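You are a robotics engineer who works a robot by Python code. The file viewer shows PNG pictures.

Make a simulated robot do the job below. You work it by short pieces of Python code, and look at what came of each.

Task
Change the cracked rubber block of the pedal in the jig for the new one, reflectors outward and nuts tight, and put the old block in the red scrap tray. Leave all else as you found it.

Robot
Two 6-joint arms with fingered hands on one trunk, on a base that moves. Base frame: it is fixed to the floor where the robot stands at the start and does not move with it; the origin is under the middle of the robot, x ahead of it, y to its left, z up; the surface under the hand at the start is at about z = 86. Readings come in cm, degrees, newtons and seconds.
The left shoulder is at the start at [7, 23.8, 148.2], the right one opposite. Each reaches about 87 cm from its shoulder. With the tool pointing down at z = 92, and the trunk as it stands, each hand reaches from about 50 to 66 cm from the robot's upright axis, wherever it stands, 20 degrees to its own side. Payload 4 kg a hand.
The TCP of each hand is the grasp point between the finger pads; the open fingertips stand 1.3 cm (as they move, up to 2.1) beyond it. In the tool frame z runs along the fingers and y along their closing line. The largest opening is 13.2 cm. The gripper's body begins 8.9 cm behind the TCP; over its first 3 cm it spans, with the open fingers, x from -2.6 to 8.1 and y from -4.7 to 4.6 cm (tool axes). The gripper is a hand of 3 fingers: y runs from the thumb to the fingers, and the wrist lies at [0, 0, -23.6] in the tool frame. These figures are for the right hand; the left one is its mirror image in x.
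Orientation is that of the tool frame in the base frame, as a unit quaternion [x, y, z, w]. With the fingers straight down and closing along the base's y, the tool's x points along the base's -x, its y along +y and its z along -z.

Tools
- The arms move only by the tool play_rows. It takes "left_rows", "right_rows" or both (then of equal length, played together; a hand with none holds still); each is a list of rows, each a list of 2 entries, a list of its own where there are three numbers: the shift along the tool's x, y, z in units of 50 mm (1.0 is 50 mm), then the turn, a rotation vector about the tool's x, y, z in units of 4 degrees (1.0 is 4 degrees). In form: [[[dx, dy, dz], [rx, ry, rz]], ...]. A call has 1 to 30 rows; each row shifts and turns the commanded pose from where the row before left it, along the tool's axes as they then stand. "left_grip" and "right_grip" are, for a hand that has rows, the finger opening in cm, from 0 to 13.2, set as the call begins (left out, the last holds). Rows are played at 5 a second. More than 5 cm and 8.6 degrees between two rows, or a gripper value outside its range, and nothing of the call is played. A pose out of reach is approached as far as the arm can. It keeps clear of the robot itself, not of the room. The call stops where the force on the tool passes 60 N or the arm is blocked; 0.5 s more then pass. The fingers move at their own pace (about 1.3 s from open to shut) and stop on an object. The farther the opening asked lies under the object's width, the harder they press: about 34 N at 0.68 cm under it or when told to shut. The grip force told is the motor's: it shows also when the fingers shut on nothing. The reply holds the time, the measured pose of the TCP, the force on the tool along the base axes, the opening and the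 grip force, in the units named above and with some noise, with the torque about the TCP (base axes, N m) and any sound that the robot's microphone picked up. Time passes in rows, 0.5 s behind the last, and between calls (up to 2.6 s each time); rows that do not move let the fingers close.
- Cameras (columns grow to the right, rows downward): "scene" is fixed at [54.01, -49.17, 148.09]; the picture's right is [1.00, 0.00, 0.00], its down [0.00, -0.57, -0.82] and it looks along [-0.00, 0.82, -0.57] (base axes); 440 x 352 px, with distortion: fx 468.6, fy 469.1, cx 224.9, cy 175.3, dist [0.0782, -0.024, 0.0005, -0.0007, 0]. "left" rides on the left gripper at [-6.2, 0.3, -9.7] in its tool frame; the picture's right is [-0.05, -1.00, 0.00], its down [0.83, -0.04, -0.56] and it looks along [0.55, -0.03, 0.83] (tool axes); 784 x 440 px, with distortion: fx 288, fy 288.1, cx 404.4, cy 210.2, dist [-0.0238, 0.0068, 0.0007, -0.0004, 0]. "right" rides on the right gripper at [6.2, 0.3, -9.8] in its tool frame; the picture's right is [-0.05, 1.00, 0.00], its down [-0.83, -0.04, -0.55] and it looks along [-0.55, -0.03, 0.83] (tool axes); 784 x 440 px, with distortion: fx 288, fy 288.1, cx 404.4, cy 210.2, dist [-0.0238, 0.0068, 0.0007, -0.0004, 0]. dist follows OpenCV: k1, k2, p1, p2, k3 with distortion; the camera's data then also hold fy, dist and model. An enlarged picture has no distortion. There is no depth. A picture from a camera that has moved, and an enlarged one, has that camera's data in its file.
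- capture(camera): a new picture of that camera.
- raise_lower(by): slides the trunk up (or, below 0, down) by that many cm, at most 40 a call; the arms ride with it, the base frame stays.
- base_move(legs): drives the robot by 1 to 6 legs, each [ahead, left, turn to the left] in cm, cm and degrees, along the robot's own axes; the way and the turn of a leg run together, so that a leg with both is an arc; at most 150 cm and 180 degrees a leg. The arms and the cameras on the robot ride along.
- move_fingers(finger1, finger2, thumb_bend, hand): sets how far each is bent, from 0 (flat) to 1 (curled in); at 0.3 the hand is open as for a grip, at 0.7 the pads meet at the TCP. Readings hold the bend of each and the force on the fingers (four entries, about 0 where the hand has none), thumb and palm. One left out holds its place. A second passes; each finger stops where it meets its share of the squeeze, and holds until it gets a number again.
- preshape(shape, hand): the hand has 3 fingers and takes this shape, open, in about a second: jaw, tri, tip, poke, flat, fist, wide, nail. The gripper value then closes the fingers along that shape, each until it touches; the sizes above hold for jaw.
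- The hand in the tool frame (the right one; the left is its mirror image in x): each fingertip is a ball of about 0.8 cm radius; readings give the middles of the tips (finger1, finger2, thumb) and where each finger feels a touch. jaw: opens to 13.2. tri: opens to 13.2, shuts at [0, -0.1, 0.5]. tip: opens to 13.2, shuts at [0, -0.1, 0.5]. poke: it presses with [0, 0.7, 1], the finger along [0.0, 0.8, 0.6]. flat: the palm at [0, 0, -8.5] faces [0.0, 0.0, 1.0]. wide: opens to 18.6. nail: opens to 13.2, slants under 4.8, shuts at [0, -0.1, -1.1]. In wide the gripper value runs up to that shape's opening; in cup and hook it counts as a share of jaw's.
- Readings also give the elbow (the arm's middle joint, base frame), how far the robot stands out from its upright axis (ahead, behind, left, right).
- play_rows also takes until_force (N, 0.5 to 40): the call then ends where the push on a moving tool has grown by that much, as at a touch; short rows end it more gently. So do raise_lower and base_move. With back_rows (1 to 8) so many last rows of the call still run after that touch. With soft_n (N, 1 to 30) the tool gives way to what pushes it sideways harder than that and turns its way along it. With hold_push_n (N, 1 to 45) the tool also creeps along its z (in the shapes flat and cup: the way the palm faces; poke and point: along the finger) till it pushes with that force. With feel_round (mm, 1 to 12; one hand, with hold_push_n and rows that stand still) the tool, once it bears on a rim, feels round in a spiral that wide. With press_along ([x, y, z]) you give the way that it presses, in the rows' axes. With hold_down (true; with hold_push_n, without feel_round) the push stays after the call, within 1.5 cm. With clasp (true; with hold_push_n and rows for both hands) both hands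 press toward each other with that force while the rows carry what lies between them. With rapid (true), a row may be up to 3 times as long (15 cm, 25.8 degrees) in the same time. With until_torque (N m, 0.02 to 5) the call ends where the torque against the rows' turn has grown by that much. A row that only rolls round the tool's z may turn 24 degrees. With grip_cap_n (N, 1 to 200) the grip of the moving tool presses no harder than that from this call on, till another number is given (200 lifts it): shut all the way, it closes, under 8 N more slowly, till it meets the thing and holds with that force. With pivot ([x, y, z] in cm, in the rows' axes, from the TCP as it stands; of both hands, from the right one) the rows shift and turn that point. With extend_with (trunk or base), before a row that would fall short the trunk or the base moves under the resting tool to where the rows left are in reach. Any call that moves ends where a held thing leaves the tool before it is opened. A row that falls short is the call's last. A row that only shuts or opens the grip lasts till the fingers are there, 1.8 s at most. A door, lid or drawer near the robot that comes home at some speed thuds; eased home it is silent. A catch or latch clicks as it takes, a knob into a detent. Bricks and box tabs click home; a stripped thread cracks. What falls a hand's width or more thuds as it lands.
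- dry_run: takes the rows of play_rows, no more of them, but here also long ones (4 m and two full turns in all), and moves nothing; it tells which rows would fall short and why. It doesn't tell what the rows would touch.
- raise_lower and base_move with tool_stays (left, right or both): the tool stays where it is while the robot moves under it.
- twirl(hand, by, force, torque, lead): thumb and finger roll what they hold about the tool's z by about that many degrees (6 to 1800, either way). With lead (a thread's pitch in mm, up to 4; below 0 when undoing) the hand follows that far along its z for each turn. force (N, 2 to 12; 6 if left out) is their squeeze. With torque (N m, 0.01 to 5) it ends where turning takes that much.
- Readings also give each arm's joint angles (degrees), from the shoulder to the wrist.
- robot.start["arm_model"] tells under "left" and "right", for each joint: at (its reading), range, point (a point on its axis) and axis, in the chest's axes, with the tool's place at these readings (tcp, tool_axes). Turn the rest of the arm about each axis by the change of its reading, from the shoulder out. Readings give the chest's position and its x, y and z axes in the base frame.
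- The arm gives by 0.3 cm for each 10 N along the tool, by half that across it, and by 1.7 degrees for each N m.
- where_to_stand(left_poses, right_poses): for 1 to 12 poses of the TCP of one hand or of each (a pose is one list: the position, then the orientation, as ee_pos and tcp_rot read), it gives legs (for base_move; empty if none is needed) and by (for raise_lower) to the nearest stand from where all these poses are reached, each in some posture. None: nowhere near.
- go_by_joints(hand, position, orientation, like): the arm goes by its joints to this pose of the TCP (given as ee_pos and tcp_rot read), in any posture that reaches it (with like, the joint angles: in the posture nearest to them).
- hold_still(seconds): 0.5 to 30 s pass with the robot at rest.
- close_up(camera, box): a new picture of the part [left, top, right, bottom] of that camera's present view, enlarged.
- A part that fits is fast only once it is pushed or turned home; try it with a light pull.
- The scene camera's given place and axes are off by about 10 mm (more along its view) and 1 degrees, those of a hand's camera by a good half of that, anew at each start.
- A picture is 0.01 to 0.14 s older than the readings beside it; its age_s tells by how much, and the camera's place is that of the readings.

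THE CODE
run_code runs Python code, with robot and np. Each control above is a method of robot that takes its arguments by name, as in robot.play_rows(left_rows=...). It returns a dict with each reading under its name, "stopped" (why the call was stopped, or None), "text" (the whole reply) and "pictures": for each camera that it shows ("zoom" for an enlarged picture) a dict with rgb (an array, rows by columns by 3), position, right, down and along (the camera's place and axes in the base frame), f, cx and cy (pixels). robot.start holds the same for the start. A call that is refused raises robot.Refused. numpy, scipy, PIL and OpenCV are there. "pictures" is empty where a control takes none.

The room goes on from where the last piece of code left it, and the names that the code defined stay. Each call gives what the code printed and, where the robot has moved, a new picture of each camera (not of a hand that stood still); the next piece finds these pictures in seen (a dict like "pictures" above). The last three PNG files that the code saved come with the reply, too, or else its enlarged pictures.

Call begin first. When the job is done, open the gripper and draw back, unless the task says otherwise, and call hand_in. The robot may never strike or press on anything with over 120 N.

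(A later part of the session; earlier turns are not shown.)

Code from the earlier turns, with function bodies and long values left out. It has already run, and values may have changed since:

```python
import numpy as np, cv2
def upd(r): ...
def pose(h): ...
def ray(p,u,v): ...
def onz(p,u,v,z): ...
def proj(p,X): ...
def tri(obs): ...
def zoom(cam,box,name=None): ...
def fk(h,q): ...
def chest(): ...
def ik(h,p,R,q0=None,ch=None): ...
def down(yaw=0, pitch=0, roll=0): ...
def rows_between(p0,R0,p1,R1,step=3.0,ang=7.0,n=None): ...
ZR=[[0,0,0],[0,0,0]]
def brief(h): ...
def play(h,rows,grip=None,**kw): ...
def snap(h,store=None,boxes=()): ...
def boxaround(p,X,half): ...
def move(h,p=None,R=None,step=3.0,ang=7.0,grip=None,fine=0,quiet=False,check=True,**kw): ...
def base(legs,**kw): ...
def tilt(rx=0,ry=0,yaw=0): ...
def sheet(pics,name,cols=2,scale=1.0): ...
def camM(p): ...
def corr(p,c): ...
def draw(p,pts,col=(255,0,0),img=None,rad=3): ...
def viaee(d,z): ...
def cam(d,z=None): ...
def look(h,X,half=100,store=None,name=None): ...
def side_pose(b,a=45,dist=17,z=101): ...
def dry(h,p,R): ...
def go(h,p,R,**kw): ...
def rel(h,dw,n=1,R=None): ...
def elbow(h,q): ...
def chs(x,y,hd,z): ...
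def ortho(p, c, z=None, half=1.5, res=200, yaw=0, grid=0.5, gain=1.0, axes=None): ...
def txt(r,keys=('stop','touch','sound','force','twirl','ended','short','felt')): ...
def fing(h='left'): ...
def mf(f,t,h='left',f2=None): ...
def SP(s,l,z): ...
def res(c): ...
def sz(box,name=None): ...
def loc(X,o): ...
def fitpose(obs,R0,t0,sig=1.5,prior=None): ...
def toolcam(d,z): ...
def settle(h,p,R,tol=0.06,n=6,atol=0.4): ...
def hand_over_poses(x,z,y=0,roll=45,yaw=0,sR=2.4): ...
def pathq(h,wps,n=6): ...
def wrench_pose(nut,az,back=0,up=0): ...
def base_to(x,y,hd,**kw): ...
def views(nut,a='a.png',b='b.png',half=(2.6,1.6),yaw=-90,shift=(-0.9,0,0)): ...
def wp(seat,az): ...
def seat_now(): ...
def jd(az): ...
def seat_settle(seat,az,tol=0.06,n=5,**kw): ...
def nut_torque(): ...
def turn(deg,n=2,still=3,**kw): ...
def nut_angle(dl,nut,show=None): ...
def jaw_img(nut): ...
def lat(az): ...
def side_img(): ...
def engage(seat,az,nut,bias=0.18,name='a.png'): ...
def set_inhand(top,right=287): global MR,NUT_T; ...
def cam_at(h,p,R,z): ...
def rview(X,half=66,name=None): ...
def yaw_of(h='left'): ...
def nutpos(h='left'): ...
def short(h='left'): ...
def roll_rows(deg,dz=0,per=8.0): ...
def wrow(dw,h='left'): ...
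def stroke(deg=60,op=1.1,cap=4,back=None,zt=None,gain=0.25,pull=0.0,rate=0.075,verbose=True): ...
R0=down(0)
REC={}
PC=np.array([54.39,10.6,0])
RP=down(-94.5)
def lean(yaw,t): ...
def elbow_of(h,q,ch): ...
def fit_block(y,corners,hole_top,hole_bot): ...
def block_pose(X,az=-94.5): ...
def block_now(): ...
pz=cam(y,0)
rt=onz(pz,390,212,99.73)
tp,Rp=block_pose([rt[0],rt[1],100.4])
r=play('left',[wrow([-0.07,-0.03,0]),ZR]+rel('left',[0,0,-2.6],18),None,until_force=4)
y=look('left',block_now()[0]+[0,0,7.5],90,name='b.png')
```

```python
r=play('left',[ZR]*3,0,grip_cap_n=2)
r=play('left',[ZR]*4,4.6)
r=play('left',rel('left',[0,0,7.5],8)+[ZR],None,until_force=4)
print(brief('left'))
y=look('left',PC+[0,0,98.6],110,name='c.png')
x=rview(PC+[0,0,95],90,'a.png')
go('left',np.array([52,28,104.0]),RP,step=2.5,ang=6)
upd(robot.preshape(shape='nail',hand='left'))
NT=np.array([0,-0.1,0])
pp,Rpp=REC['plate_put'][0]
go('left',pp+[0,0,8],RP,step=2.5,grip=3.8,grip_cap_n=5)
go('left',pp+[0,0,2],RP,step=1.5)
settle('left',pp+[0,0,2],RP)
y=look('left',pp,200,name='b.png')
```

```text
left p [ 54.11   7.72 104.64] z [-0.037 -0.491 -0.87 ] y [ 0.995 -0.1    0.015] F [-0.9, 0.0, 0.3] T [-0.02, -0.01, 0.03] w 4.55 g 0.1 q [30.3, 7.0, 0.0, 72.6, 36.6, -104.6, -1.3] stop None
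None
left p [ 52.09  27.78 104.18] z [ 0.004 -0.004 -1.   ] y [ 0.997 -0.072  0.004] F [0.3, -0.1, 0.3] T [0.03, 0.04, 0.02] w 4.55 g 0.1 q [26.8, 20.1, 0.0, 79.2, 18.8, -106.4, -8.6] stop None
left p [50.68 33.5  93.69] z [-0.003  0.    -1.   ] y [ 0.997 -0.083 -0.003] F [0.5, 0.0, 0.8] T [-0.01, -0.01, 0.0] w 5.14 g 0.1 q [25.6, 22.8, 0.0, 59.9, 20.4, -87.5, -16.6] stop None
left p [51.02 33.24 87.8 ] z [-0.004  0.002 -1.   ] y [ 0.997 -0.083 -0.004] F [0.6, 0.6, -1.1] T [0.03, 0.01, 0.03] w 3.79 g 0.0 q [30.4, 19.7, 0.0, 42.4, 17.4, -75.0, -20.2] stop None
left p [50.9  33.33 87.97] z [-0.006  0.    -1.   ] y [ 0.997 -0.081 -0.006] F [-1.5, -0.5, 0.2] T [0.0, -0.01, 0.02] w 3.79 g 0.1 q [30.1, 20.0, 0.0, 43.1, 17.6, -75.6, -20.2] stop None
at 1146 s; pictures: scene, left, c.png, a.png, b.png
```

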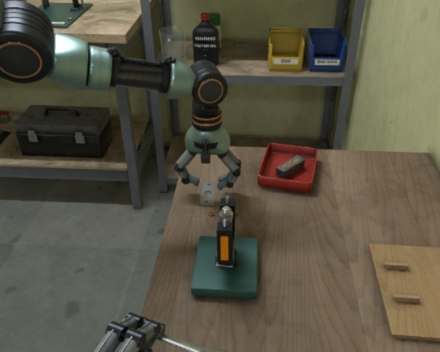

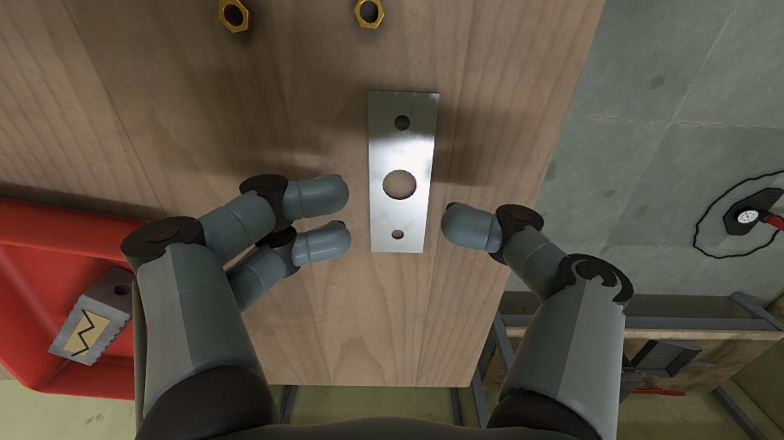

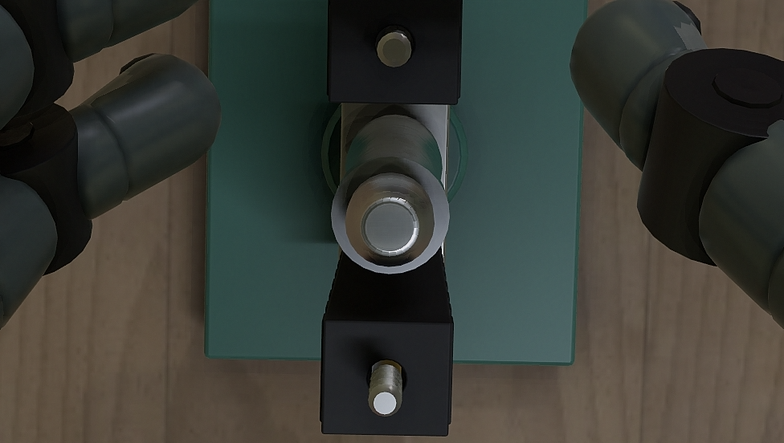

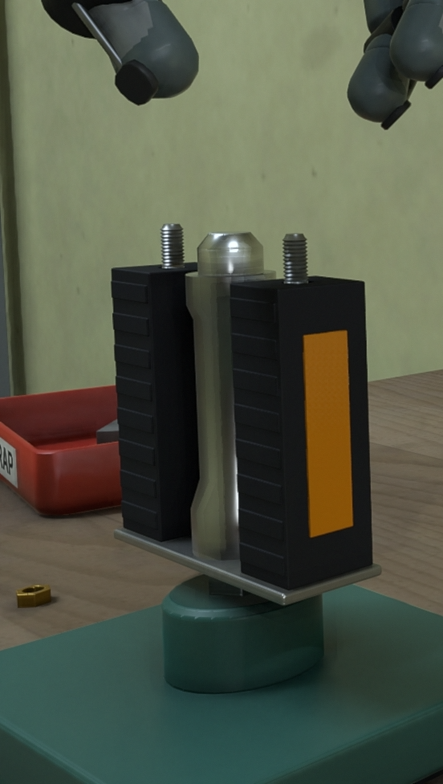

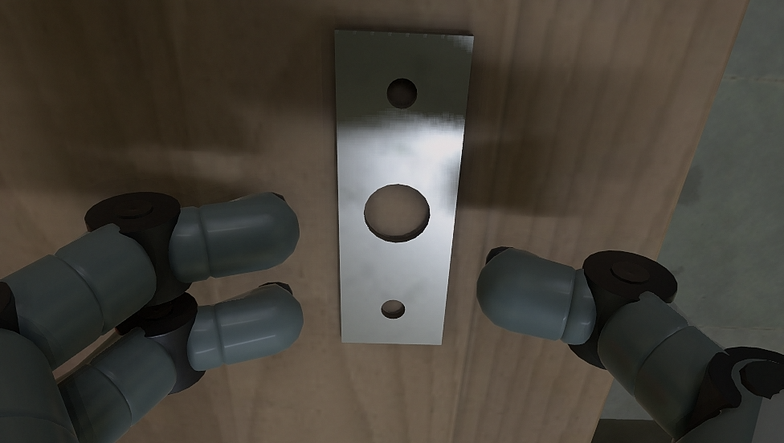

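```python
pz=cam(y,0)
H=np.array([onz(pz,*uv,86.25) for uv in [(402,93),(397,212.5),(393,309)]])
print(np.round(H,2), 'az',np.degrees(np.arctan2(*(H[2]-H[0])[1::-1])))
pz0=cam(REC['plate_up'],0); H0=np.array([onz(pz0,*uv,86.25) for uv in [(403,99.5),(397,218),(392,314)]]); print(np.round(H0,2), 'az',np.degrees(np.arctan2(*(H0[2]-H0[0])[1::-1])))
az=np.degrees(np.arctan2(*(H[2]-H[0])[1::-1]))
RPp=down(az-180)
tp=np.r_[H[1][:2],86.6]-RPp.apply([0,-0.1,0])
go('left',tp,RPp,step=0.5,grip=3.4)
settle('left',tp,RPp)
r=play('left',[[[0,0,0.08/5],[0,0,0]]]*16,None,until_force=1.5)
print(short())
r=play('left',[ZR]*6,0,grip_cap_n=5)
print(short()); print(fing('left'))
y=look('left',nutpos(),200,name='b.png')
```

```text
[[50.57 29.93 86.25]
 [50.78 32.91 86.25]
 [51.   35.95 86.25]] az 85.87602610186644
[[50.55 30.05 86.25]
 [50.75 33.04 86.25]
 [50.97 36.1  86.25]] az 85.99742971084079
left p [51.01 32.89 86.34] z [ 0.008 -0.003 -1.   ] y [ 0.998 -0.066  0.009] F [-0.5, -0.5, -0.1] T [-0.01, -0.03, 0.02] w 3.34 g 0.1 q [30.9, 19.1, 0.0, 39.2, 17.4, -71.9, -19.8] stop None
left p [51.13 32.89 86.57] z [ 0.     0.006 -1.   ] y [ 0.997 -0.076 -0.   ] F [0.1, 0.5, -0.2] T [-0.03, 0.03, 0.01] w 3.36 g 0.0 q [31.2, 18.8, 0.0, 39.3, 16.3, -72.3, -19.8] stop None
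STOPPED stopped in row 14 (left hand): the force on the tool changed by as much as was asked; the commanded pose now lies on the row's line, as far along as the tool got
nut [50.92 32.81 85.7 ] yaw -94.4 F [0.12, -0.13, -0.17] T [0.0, 0.02, -0.03] w 3.36 ff [0.0, 0.0, 0.1] touch [[-1.05, 1.12, 0.4], [1.12, 1.15, 0.55], [0.02, -1.18, 0.41]] stop stopped in row 14 (left hand): the force on the tool changed by as much as was asked; the commanded pose now lies on the row's line, as far along as the tool got
nut [50.94 32.81 85.74] yaw -94.4 F [0.16, 0.25, 0.44] T [0.01, 0.03, -0.02] w 2.24 ff [2.0, 3.1, 4.8] touch [[-1.11, 1.32, -0.24], [1.18, 1.25, -0.3], [-0.1, -1.72, -0.29]] stop None
  w 2.24 g 5.1 tips [[-1.17, 1.72, -1.09], [1.2, 1.76, -1.07], [0.0, -2.22, -1.29]] ff [2.0, 3.1, 0.1, 0.0, 4.8, 0.1] touch ['left_touch: [[-1.11, 1.32, -0.24], [1.18, 1.25, -0.3], [-0.1, -1.72, -0.29]]'] []
None
at 1156 s; pictures: scene, left, b.png
```

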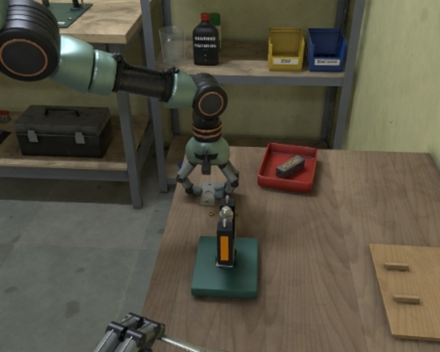

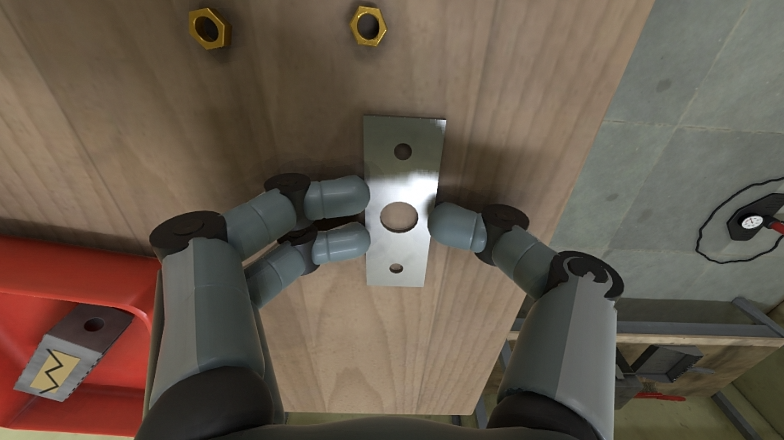

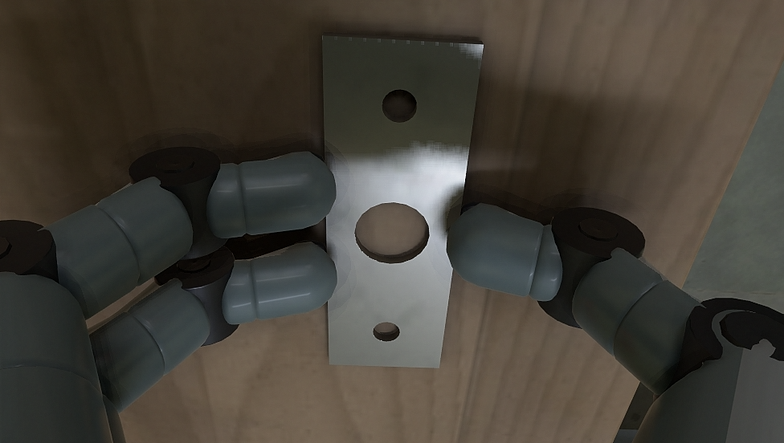

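```python
r=play('left',rel('left',[0,0,2.4],4)+[ZR],None)
print(short())
p,R=pose('left')
go('left',np.array([51,32,103.0]),RP,step=1.5)
go('left',np.array([54.9,16.5,102.5]),RP,step=1.5)
r=play('left',[ZR]*2,None)
print(short()); print(fing('left'))
y=look('left',np.array([54.5,12.0,101]),300,name='b.png')
x=rview(PC+[0,0,99.8],80,'a.png')
```

```text
nut [50.82 32.79 88.05] yaw -94.4 F [-0.09, -0.08, 0.49] T [-0.01, -0.02, 0.01] w 2.18 ff [2.0, 2.7, 4.7] touch [[-1.11, 1.3, -0.31], [1.13, 1.27, -0.3], [-0.07, -1.64, -0.36]] stop None
left p [ 51.1   32.19 103.07] z [-0.006  0.    -1.   ] y [ 0.997 -0.072 -0.006] F [1.0, 0.2, -0.3] T [0.01, 0.01, 0.0] w 2.18 g 4.9 q [26.0, 25.4, 0.0, 76.0, 23.2, -103.5, -11.0] stop None
left p [ 54.97  16.31 102.57] z [-0.001  0.001 -1.   ] y [ 0.997 -0.083 -0.001] F [-0.4, 0.3, -0.3] T [0.03, 0.0, -0.01] w 2.18 g 4.4 q [30.7, 3.3, 0.0, 74.5, 3.0, -105.1, -6.3] stop None
nut [ 54.87  16.33 102.57] yaw -94.8 F [0.27, 0.07, -0.37] T [-0.01, -0.03, -0.01] w 2.27 ff [2.0, 3.1, 4.9] touch [[-1.09, 1.33, -0.44], [1.12, 1.31, -0.32], [0.05, -1.7, -0.33]] stop None
  w 2.27 g 5.6 tips [[-1.17, 1.72, -1.09], [1.29, 1.81, -1.14], [-0.06, -2.19, -1.1]] ff [2.0, 3.1, 0.0, 0.0, 4.9, 0.1] touch ['left_touch: [[-1.09, 1.33, -0.44], [1.12, 1.31, -0.32], [0.05, -1.7, -0.33]]'] []
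None
at 1164 s; pictures: scene, left, b.png, a.png
```

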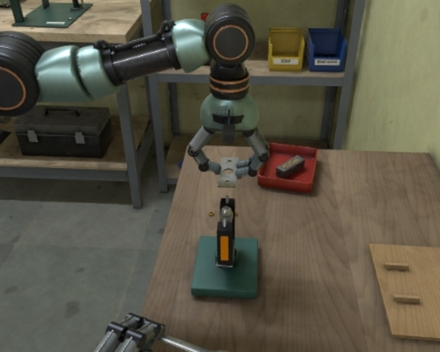

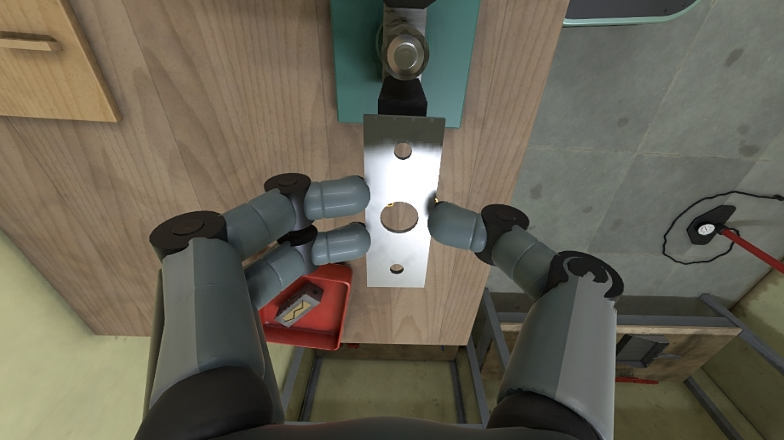

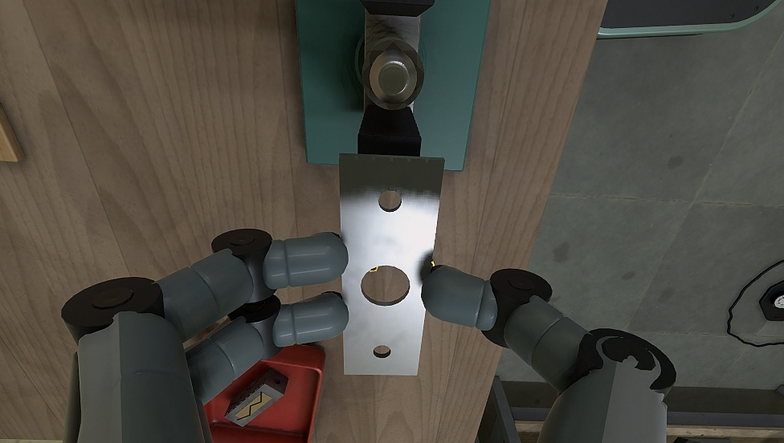

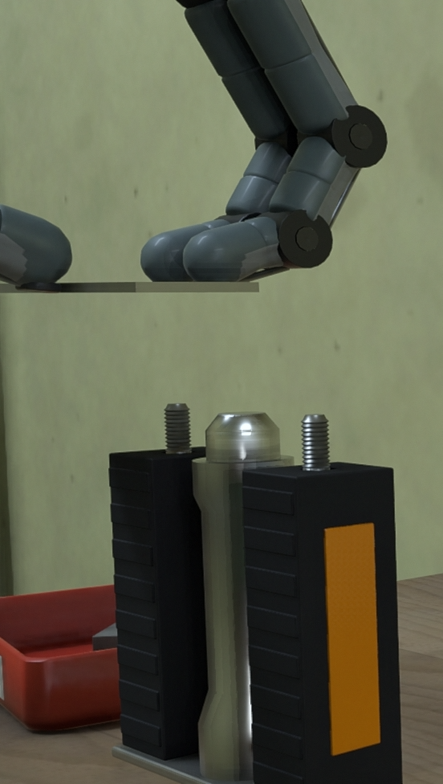

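```python
pz=cam(y,0); p,R=y['p'],y['R']
zt_=p[2]+0.42
H=np.array([onz(pz,*uv,zt_) for uv in [(390,200.5),(385,285.5),(382,351)]])
Ht=R.inv().apply(H-p); print(np.round(Ht,2),np.linalg.norm(H[2]-H[0]))
capw=onz(pz,392,77,99.64); print('cap',capw)
hc=(Ht[0]+Ht[2])/2*0.5+Ht[1]*0.5
da=np.degrees(np.arctan2((Ht[2]-Ht[0])[1],(Ht[2]-Ht[0])[0])); print('hole line angle in tool',da)
# hole line (tool +x) must point to azimuth 85.4
RPl=down(-94.6+da)
NT=hc.copy()
cw=np.array([(capw[0]+54.41)/2,(capw[1]+10.45)/2,100.45])
tp=cw-RPl.apply(hc)
go('left',tp+[0,0,1.5],RPl,step=1.2)
go('left',tp,RPl,step=0.5,until_force=3)
settle('left',tp,RPl)
print(short())
y=look('left',nutpos(),200,name='b.png')
x=rview(PC+[0,0,99.8],60,'a.png')
z=sz([196,185,256,233],'c.png')
```

```text
[[-2.99 -0.11 -0.42]
 [ 0.01 -0.1  -0.42]
 [ 3.04 -0.13 -0.42]] 6.034193070593071
cap [54.4214127  10.45575929 99.64      ]
hole line angle in tool -0.24534341510228583
left p [ 54.5   10.24 101.6 ] z [-0.001  0.001 -1.   ] y [ 0.997 -0.083 -0.001] F [0.4, 0.6, -0.4] T [0.01, -0.01, -0.02] w 2.27 g 5.0 q [29.3, -4.7, 0.0, 74.6, -4.2, -103.8, -4.0] stop None
left p [ 54.62  10.59 100.13] z [-0.001  0.001 -1.   ] y [ 0.997 -0.083 -0.001] F [0.0, 0.1, -0.2] T [-0.01, 0.05, 0.0] w 2.11 g 4.8 q [28.8, -4.2, 0.0, 72.7, -3.8, -101.4, -4.0] stop None
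left p [ 54.56  10.49 100.08] z [ 0.003 -0.    -1.   ] y [ 0.997 -0.083  0.003] F [0.1, 0.0, -0.9] T [0.03, 0.0, -0.02] w 2.16 g 5.2 q [28.7, -4.3, 0.0, 72.9, -3.9, -101.3, -4.0] stop None
nut [ 54.45  10.52 100.5 ] yaw -94.8 F [0.14, 0.7, -0.46] T [0.03, 0.0, -0.02] w 2.16 ff [2.3, 2.8, 5.1] touch [[-1.07, 1.41, -0.38], [1.13, 1.3, -0.28], [0.01, -1.7, -0.29]] stop None
at 1172 s; pictures: scene, left, b.png, a.png, c.png
```

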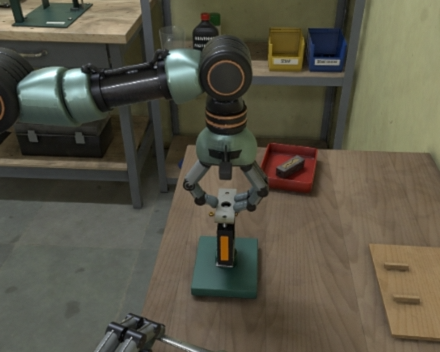

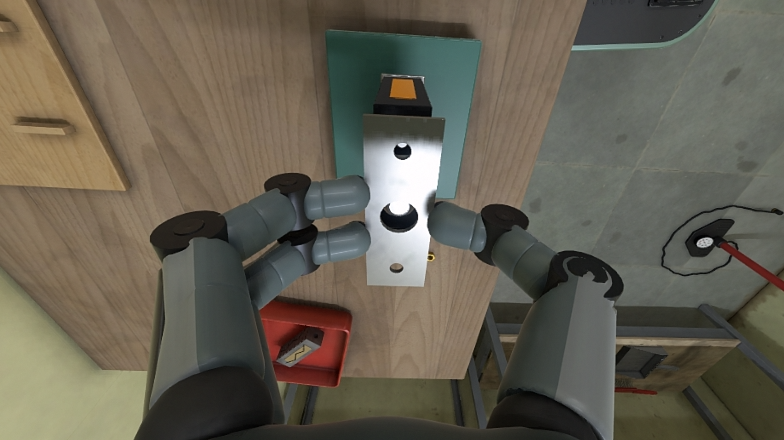

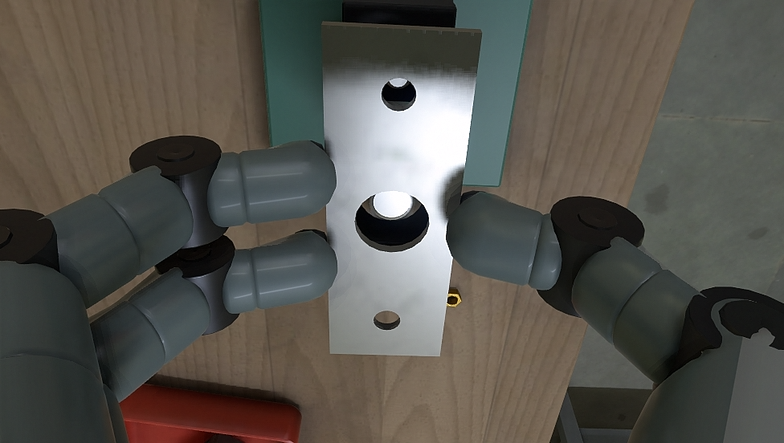

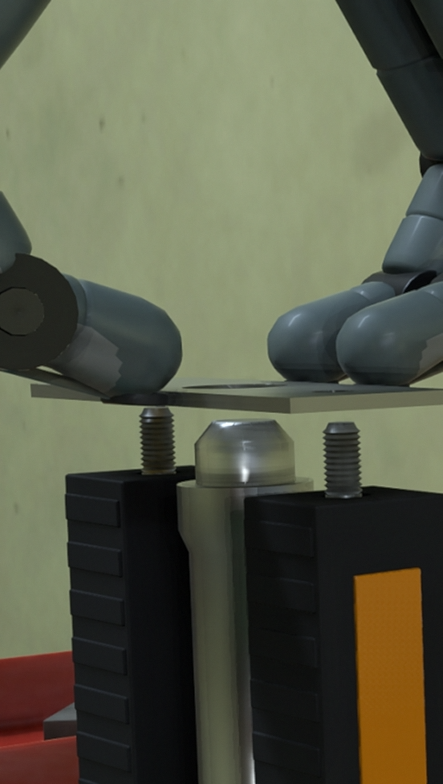

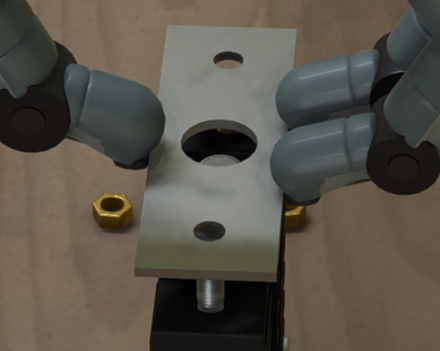

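```python
r=play('left',[[[0,0,0.08/5],[0,0,0]]]*25,None,until_force=2.0)
print(short()); print(fing('left'))
y=look('left',nutpos(),200,name='b.png')
x=rview(PC+[0,0,99.3],60,'a.png')
z=sz([196,185,256,233],'c.png')
```

```text
STOPPED stopped in row 6 (left hand): the force on the tool changed by as much as was asked; the commanded pose now lies on the row's line, as far along as the tool got
nut [ 54.45  10.44 100.31] yaw -94.8 F [0.14, -0.19, -0.17] T [0.0, 0.02, 0.01] w 2.16 ff [2.2, 3.4, 5.4] touch [[-1.15, 1.32, -0.28], [1.05, 1.24, -0.35], [-0.01, -1.7, -0.33]] stop stopped in row 6 (left hand): the force on the tool changed by as much as was asked; the commanded pose now lies on the row's line, as far along as the tool got
  w 2.16 g 5.2 tips [[-1.21, 1.72, -1.16], [1.11, 1.81, -1.22], [-0.06, -2.19, -1.1]] ff [2.2, 3.4, 0.0, 0.0, 5.4, 0.1] touch ['left_touch: [[-1.15, 1.32, -0.28], [1.05, 1.24, -0.35], [-0.01, -1.7, -0.33]]'] []
None
at 1175 s; pictures: scene, b.png, a.png, c.png
```

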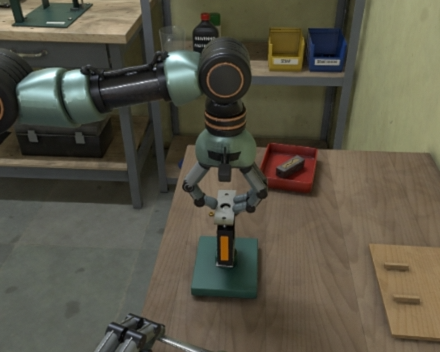

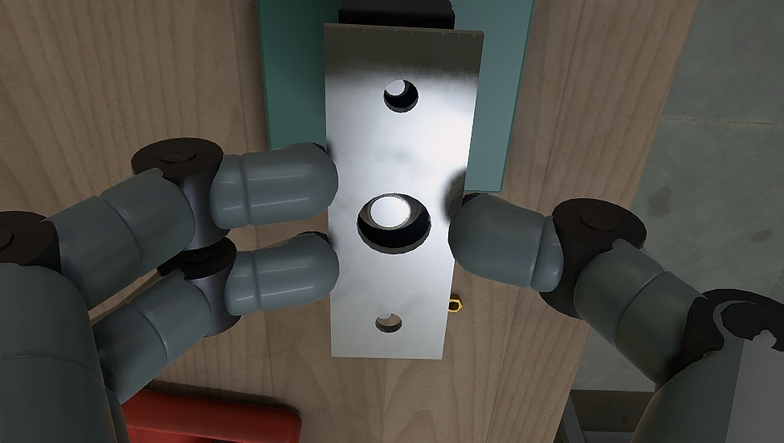

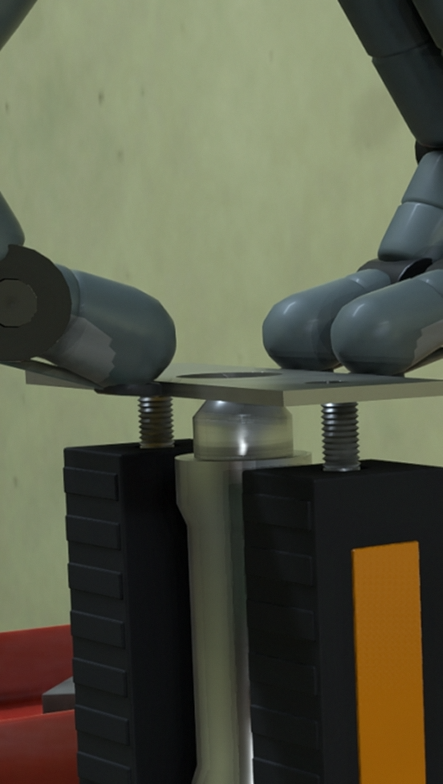

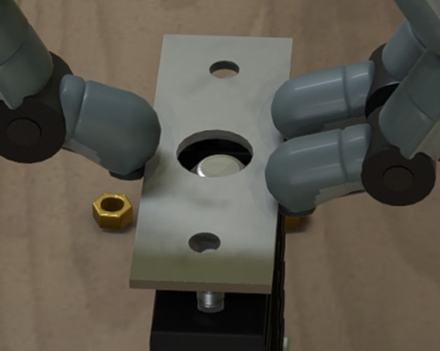

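```python
r=play('left',[wrow([0.12,0,0.03]),ZR,ZR],None)
print(short())
y=look('left',nutpos(),200,name='b.png')
x=rview(PC+[0,0,99.3],60,'a.png')
z=sz([196,185,256,233],'c.png')
```

```text
nut [ 54.42  10.47 100.33] yaw -94.8 F [0.95, -0.56, 1.0] T [0.06, 0.0, -0.01] w 2.16 ff [2.1, 3.5, 5.2] touch [[-1.05, 1.31, -0.25], [1.12, 1.34, -0.33], [0.05, -1.69, -0.3]] stop None
at 1176 s; pictures: scene, b.png, a.png, c.png
```

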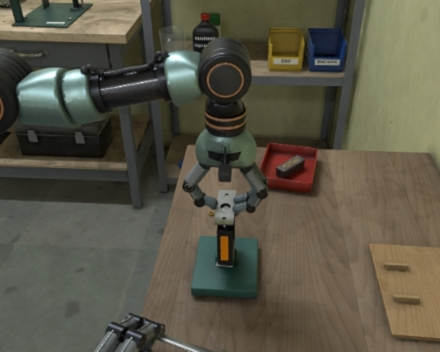

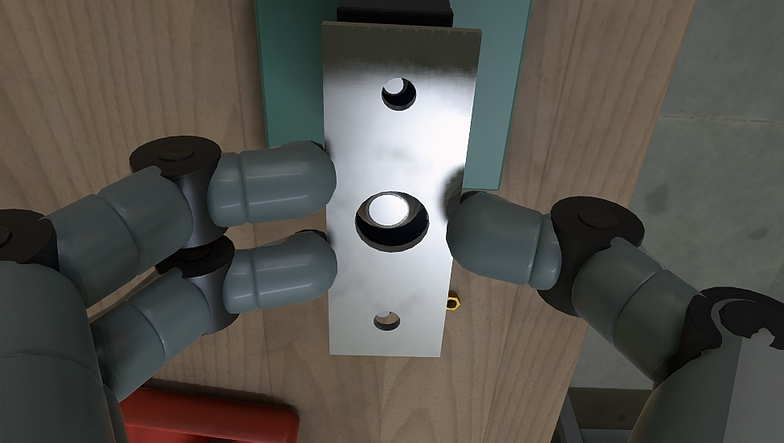

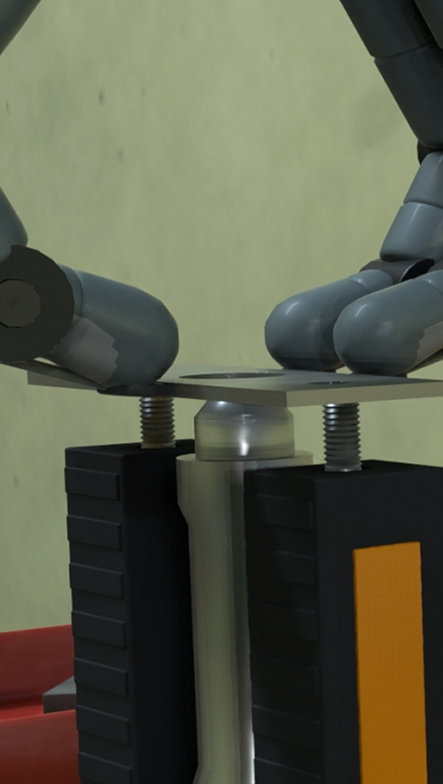

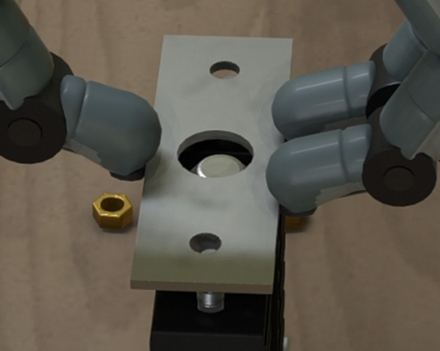

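```python
def plate_err(y,hole,tip,dz):
    pz=cam(y,0); zt_=y['p'][2]+0.42
    return onz(pz,*tip,zt_-dz)-onz(pz,*hole,zt_)
e=plate_err(y,(399,94),(393.5,85),0.27); print(e, plate_err(y,(392,221.5),(388,209),0.36))
r=play('left',[wrow([0.08,-0.08,0.12]),ZR,ZR],None)
print(short())
y=look('left',nutpos()+[0,-1.5,0],130,name='b.png')
x=rview(PC+[0,0,99.3],60,'a.png')
z=sz([196,185,256,233],'c.png')
```

```text
[ 0.10306819 -0.0829525  -0.27      ] [ 0.08761876 -0.09948453 -0.36      ]
nut [ 54.52  10.42 100.45] yaw -94.8 F [0.33, 0.1, 0.04] T [0.02, 0.02, 0.0] w 2.16 ff [2.2, 3.1, 5.3] touch [[-1.14, 1.29, -0.27], [1.13, 1.26, -0.25], [0.01, -1.67, -0.26]] stop None
at 1178 s; pictures: scene, b.png, a.png, c.png
```

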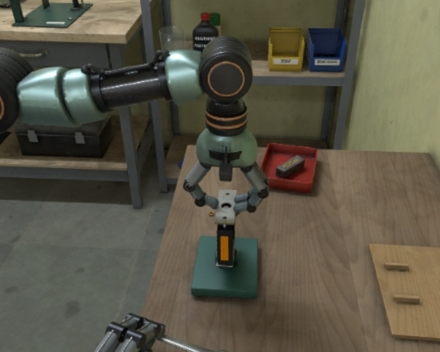

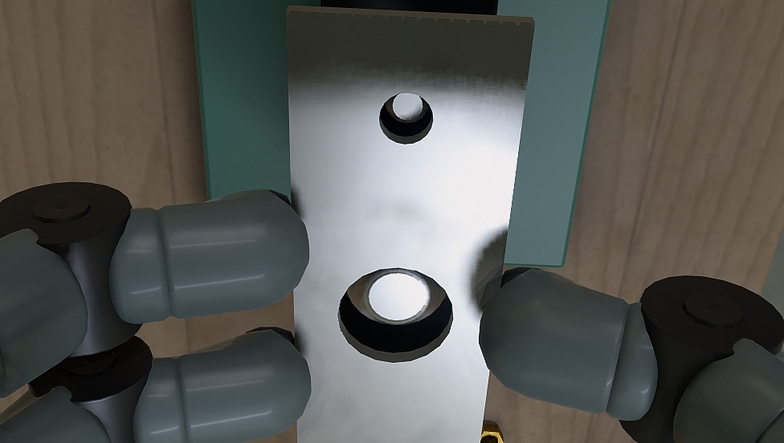

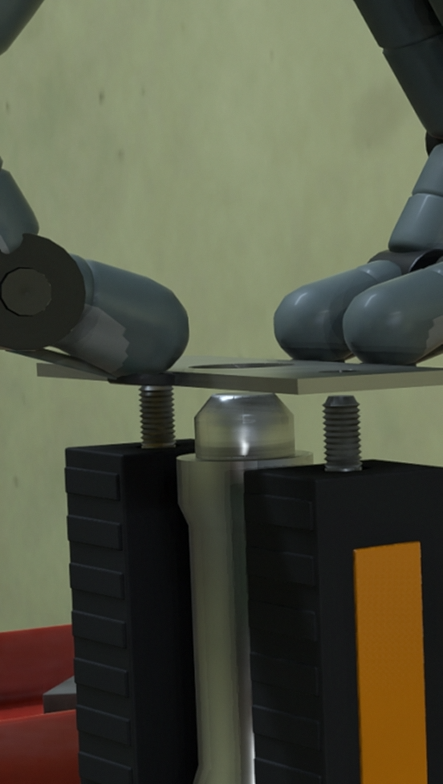

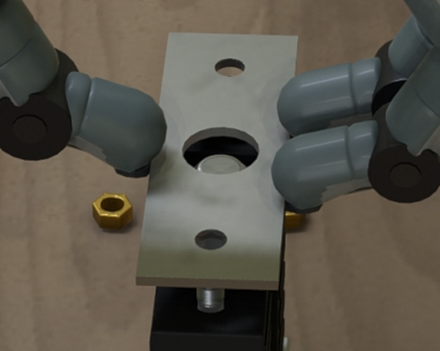

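```python
print(plate_err(y,(406,117.5),(408,106),0.40), plate_err(y,(396,314),(399,296),0.49))
r=play('left',[wrow([0.02,0,-0.08])]*2+[[[0,0,0.08/5],[0,0,0]]]*7+[ZR]*2,None,until_force=3.0)
print(short())
y=look('left',nutpos()+[0,-1.5,0],130,name='b.png')
x=rview(PC+[0,0,99.3],60,'a.png')
z=sz([196,185,256,233],'c.png')
```

```text
[-0.02792177  0.00221045 -0.4       ] [-0.04202024  0.01301887 -0.49      ]
nut [54.44 10.39 99.64] yaw -94.8 F [0.12, 0.0, 0.19] T [0.02, 0.01, 0.04] w 2.16 ff [2.2, 2.9, 5.2] touch [[-1.2, 1.25, -0.37], [1.1, 1.31, -0.3], [0.03, -1.72, -0.33]] stop None
at 1182 s; pictures: scene, left, b.png, a.png, c.png
```

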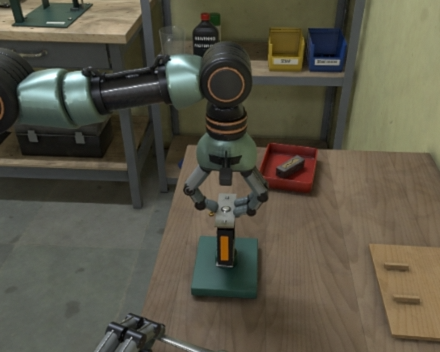

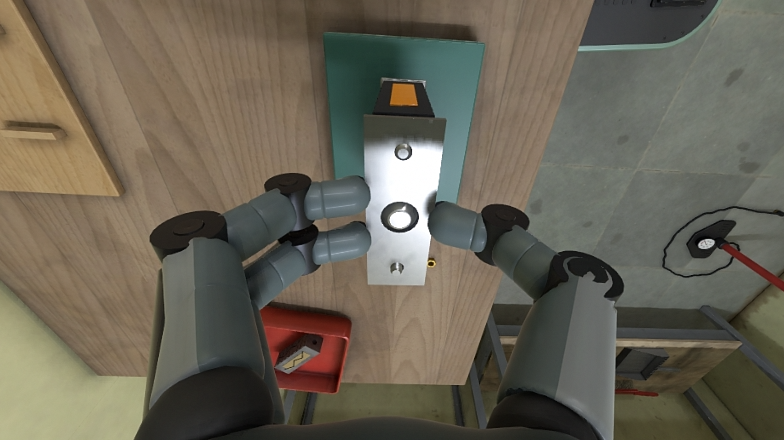

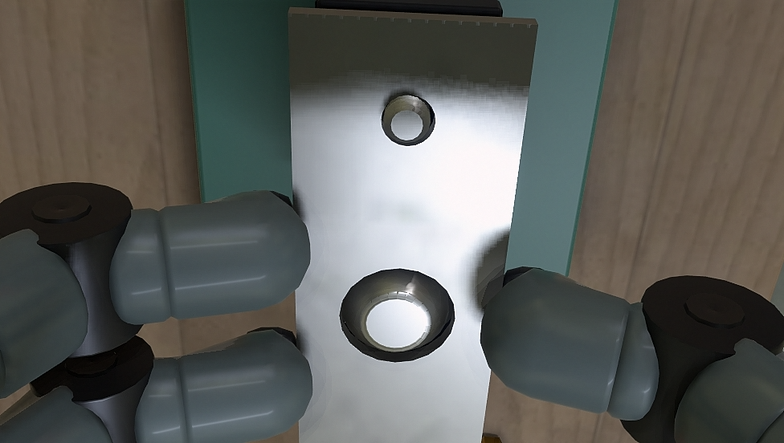

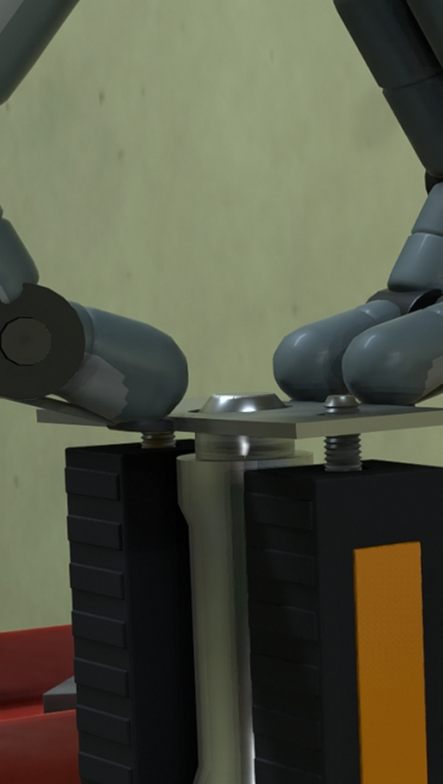

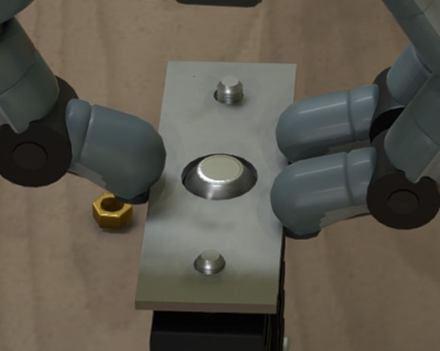

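```python
r=play('left',[[[0,0,0.08/5],[0,0,0]]]*14,None,until_force=2.5)
print(short())
x=rview(PC+[0,0,99.3],60,'c.png')
if nutpos()[2]<99.15:
    r=play('left',[ZR]*4,3.8)
    r=play('left',rel('left',[0,0,3.0],5)+[ZR],None)
    print(short())
y=look('left',PC+[0,0,98.8],150,name='b.png')
x=rview(PC+[0,0,99.3],60,'a.png')
```

```text
STOPPED stopped in row 11 (left hand): the force on the tool changed by as much as was asked; the commanded pose now lies on the row's line, as far along as the tool got
nut [54.42 10.26 98.89] yaw -94.8 F [0.21, 0.05, -0.72] T [-0.01, -0.01, -0.01] w 2.12 ff [1.9, 3.2, 4.7] touch [[-1.19, 1.32, -0.32], [1.21, 1.25, -0.4], [0.06, -1.73, -0.3]] stop stopped in row 11 (left hand): the force on the tool changed by as much as was asked; the commanded pose now lies on the row's line, as far along as the tool got
nut [ 54.78  10.36 102.03] yaw -94.8 F [-0.11, 0.06, 0.26] T [-0.03, 0.02, 0.01] w 3.68 ff [0.0, 0.1, 0.0] touch [[-1.2, 1.35, -0.34], [1.09, 1.25, -0.25], [0.1, -1.65, -0.24]] stop None
at 1189 s; pictures: scene, left, c.png, b.png, a.png
```

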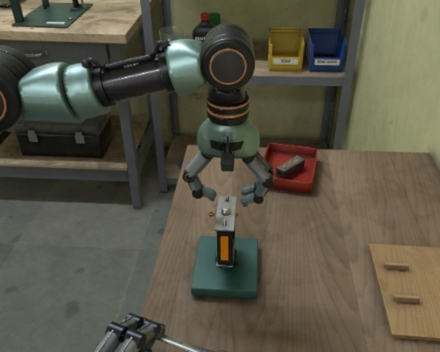

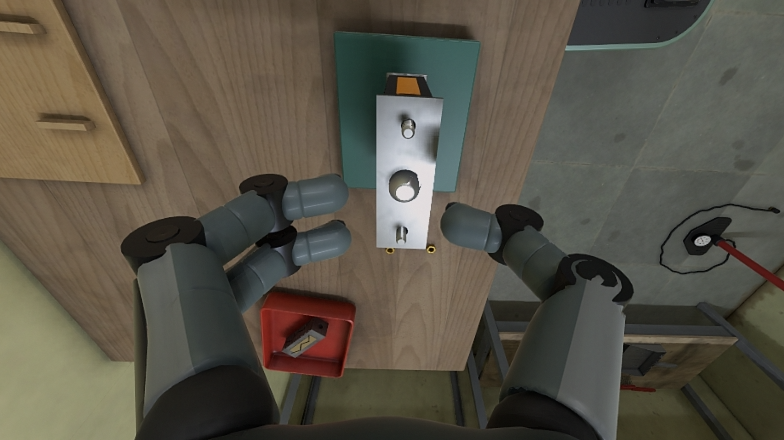

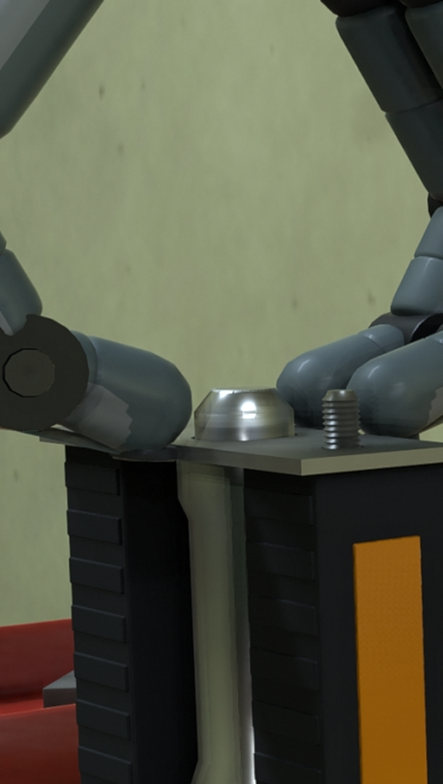

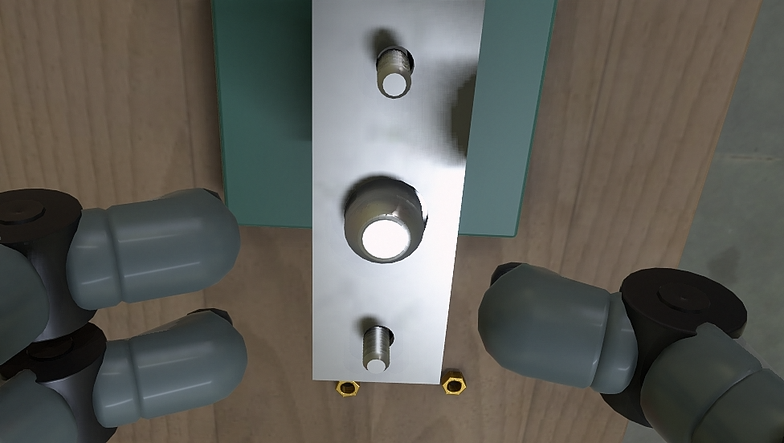

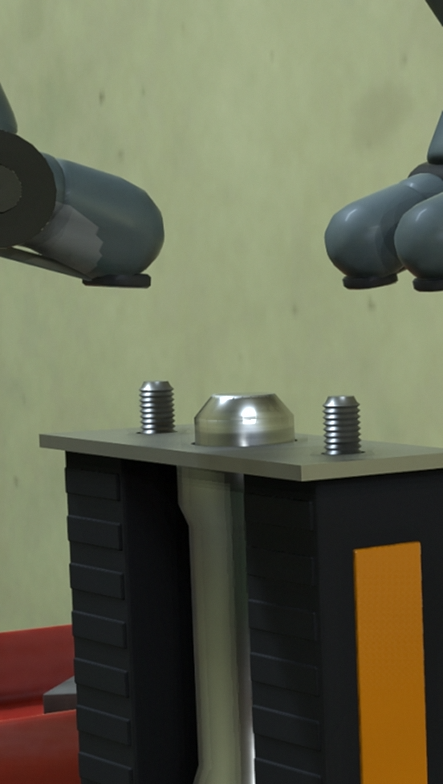

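```python
pz=cam(y,0)
TIPC=onz(pz,394,84,99.73); TIPG=onz(pz,376,366,99.72); print(TIPC,TIPG,onz(pz,386,238,99.64))
NT=np.array([-0.61,-0.08,0])
pp,Rpp=REC['nut2_put'][0]
go('left',np.array([52,22,103.0]),down(-40),step=2.5,ang=7,grip=1.8,grip_cap_n=4)
go('left',pp+[0,0,12],R0,step=2.5,ang=7)
go('left',pp+[0,-0.1,2],R0,step=2.0)
settle('left',pp+[0,-0.1,2],R0)
y=look('left',pp+[0.6,0,0.4],60,name='b.png')
```

```text
[54.30253336  7.43371295 99.73      ] [54.80916247 13.59546734 99.72      ] [54.51446958 10.48615124 99.64      ]
left p [ 51.9   22.12 103.1 ] z [-0.004  0.001 -1.   ] y [ 0.643  0.766 -0.001] F [-0.6, 0.2, -0.2] T [0.0, 0.01, 0.0] w 1.87 g 0.1 q [25.6, 11.9, 0.0, 81.9, 11.2, -107.8, 47.6] stop None
left p [50.82 26.06 97.83] z [ 0.002 -0.002 -1.   ] y [-0.002  1.    -0.002] F [-0.5, 0.0, 1.2] T [0.02, 0.03, 0.01] w 1.87 g 0.1 q [22.4, 16.6, 0.0, 75.7, 15.6, -98.4, 85.4] stop None
left p [50.81 25.78 87.99] z [ 0.002 -0.002 -1.   ] y [-0.002  1.    -0.002] F [-0.5, -0.3, 0.2] T [0.01, -0.02, -0.02] w 1.87 g 0.1 q [24.7, 13.3, 0.0, 54.9, 12.3, -80.3, 81.8] stop None
left p [50.87 26.02 88.  ] z [ 0.006 -0.002 -1.   ] y [-0.002  1.    -0.002] F [0.2, 0.6, 0.2] T [-0.03, -0.04, -0.01] w 1.87 g 0.1 q [24.5, 13.4, 0.0, 55.2, 12.6, -80.2, 81.7] stop None
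at 1198 s; pictures: scene, left, b.png
```

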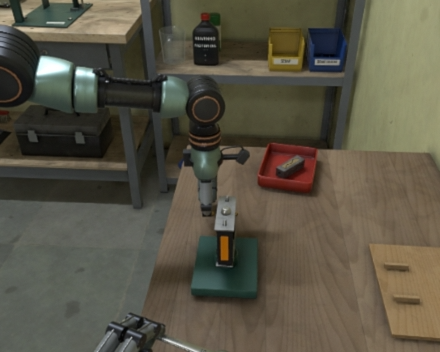

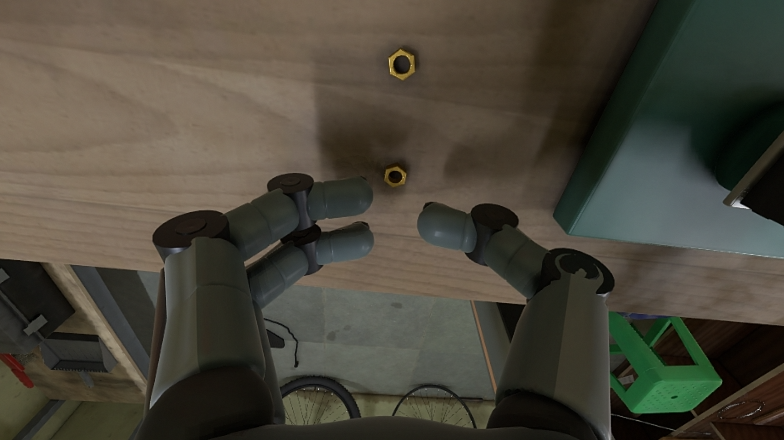

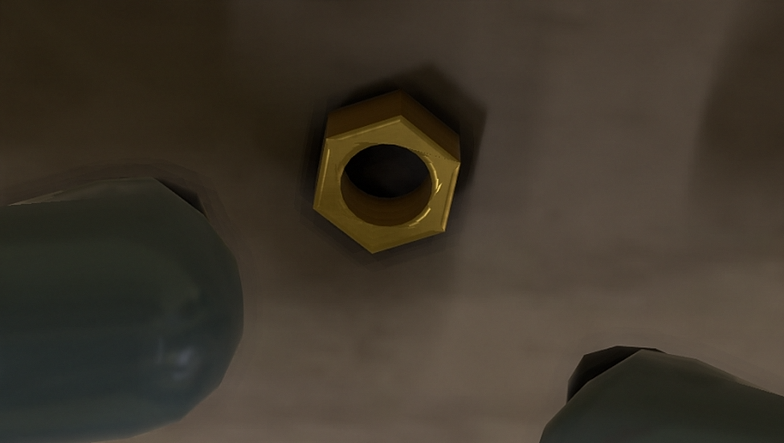

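```python
def in_tool(y,uv,zt):
    pz=cam(y,0); p,R=y['p'],y['R']
    o=pz['position']; X=onz(pz,*uv,o[2]-5)
    ot=R.inv().apply(np.array(o)-p); d=R.inv().apply(X-o)
    return ot+d*(zt-ot[2])/d[2]
pz=cam(y,0); nw=onz(pz,387,185,86.45); print(nw)
tp=np.r_[nw[:2],86.5]-R0.apply(NT)
go('left',tp,R0,step=0.5)
r=play('left',[[[0,0,0.08/5],[0,0,0]]]*14,None,until_force=1.5)
print(short())
y=look('left',nutpos()+[0,0,0.4],60,name='b.png')
from PIL import Image
Image.fromarray(REC['nut2_open']['z'][0]['rgb']).save('c.png')
```

```text
[51.80307627 26.1446057  86.45      ]
left p [51.21 26.33 86.63] z [ 0.     0.002 -1.   ] y [0.006 1.    0.002] F [-0.3, 0.2, 0.1] T [-0.01, -0.03, -0.02] w 1.87 g 0.1 q [27.0, 13.0, 0.0, 48.7, 11.8, -76.5, 80.3] stop None
STOPPED stopped in row 14 (left hand): the force on the tool changed by as much as was asked; the commanded pose now lies on the row's line, as far along as the tool got
nut [51.9  26.01 85.7 ] yaw -0.3 F [-0.25, -0.49, 0.08] T [0.02, -0.01, 0.0] w 1.86 ff [0.0, 0.6, 0.3] touch [None, [1.2, 1.67, -0.3], None] stop stopped in row 14 (left hand): the force on the tool changed by as much as was asked; the commanded pose now lies on the row's line, as far along as the tool got
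at 1203 s; pictures: scene, left, b.png, c.png
```

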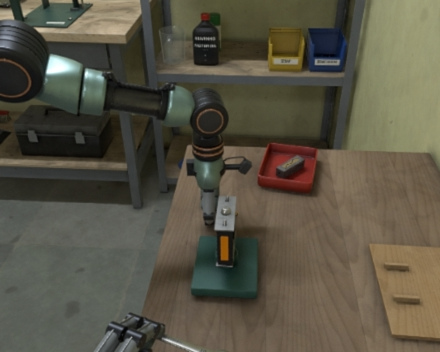

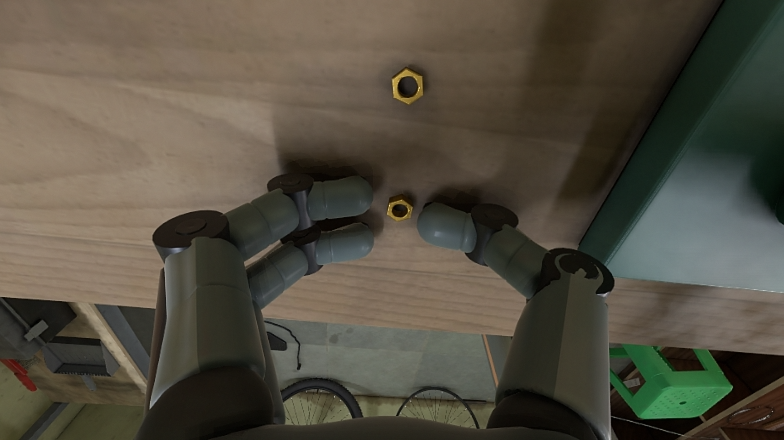

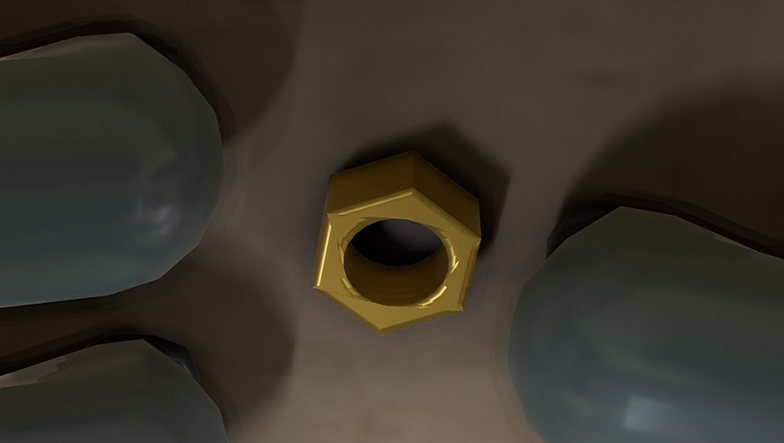

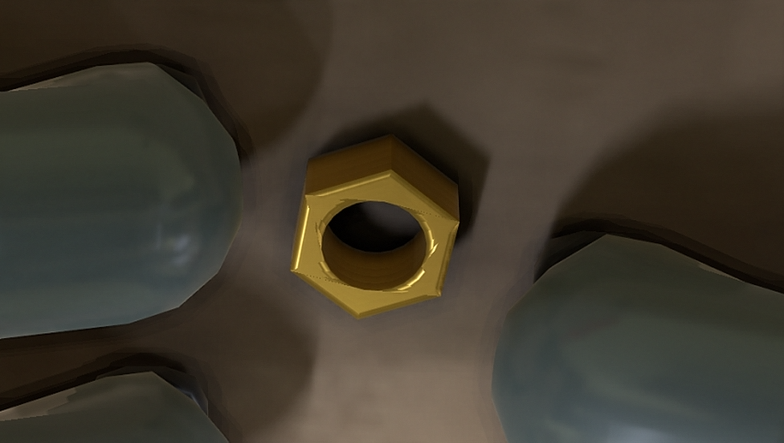

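```python
ref2=in_tool(REC['nut2_open'],(374,245),-0.68); now=in_tool(y,(396,261),-0.72); print(ref2,now)
ref1=in_tool(REC['nut1_open'],(371,243),-0.68); print('ref1',ref1)
d=now-ref2
r=play('left',[[[d[0]/5,d[1]/5,-0.07/5],[0,0,0]],ZR,ZR],None)
print(short())
y=look('left',nutpos()+[0,0,0.4],60,name='b.png')
```

```text
[-0.84861445  0.01207092 -0.68      ] [-0.51937136 -0.09964771 -0.72      ]
ref1 [ 0.29135093  0.02481013 -0.68      ]
nut [51.38 26.   85.76] yaw -0.3 F [-0.34, 0.45, 0.15] T [-0.02, 0.03, 0.01] w 1.88 ff [0.0, 0.0, 0.0] touch [None, [1.21, 1.67, -0.31], [0.01, -1.84, -0.25]] stop None
at 1204 s; pictures: scene, left, b.png
```

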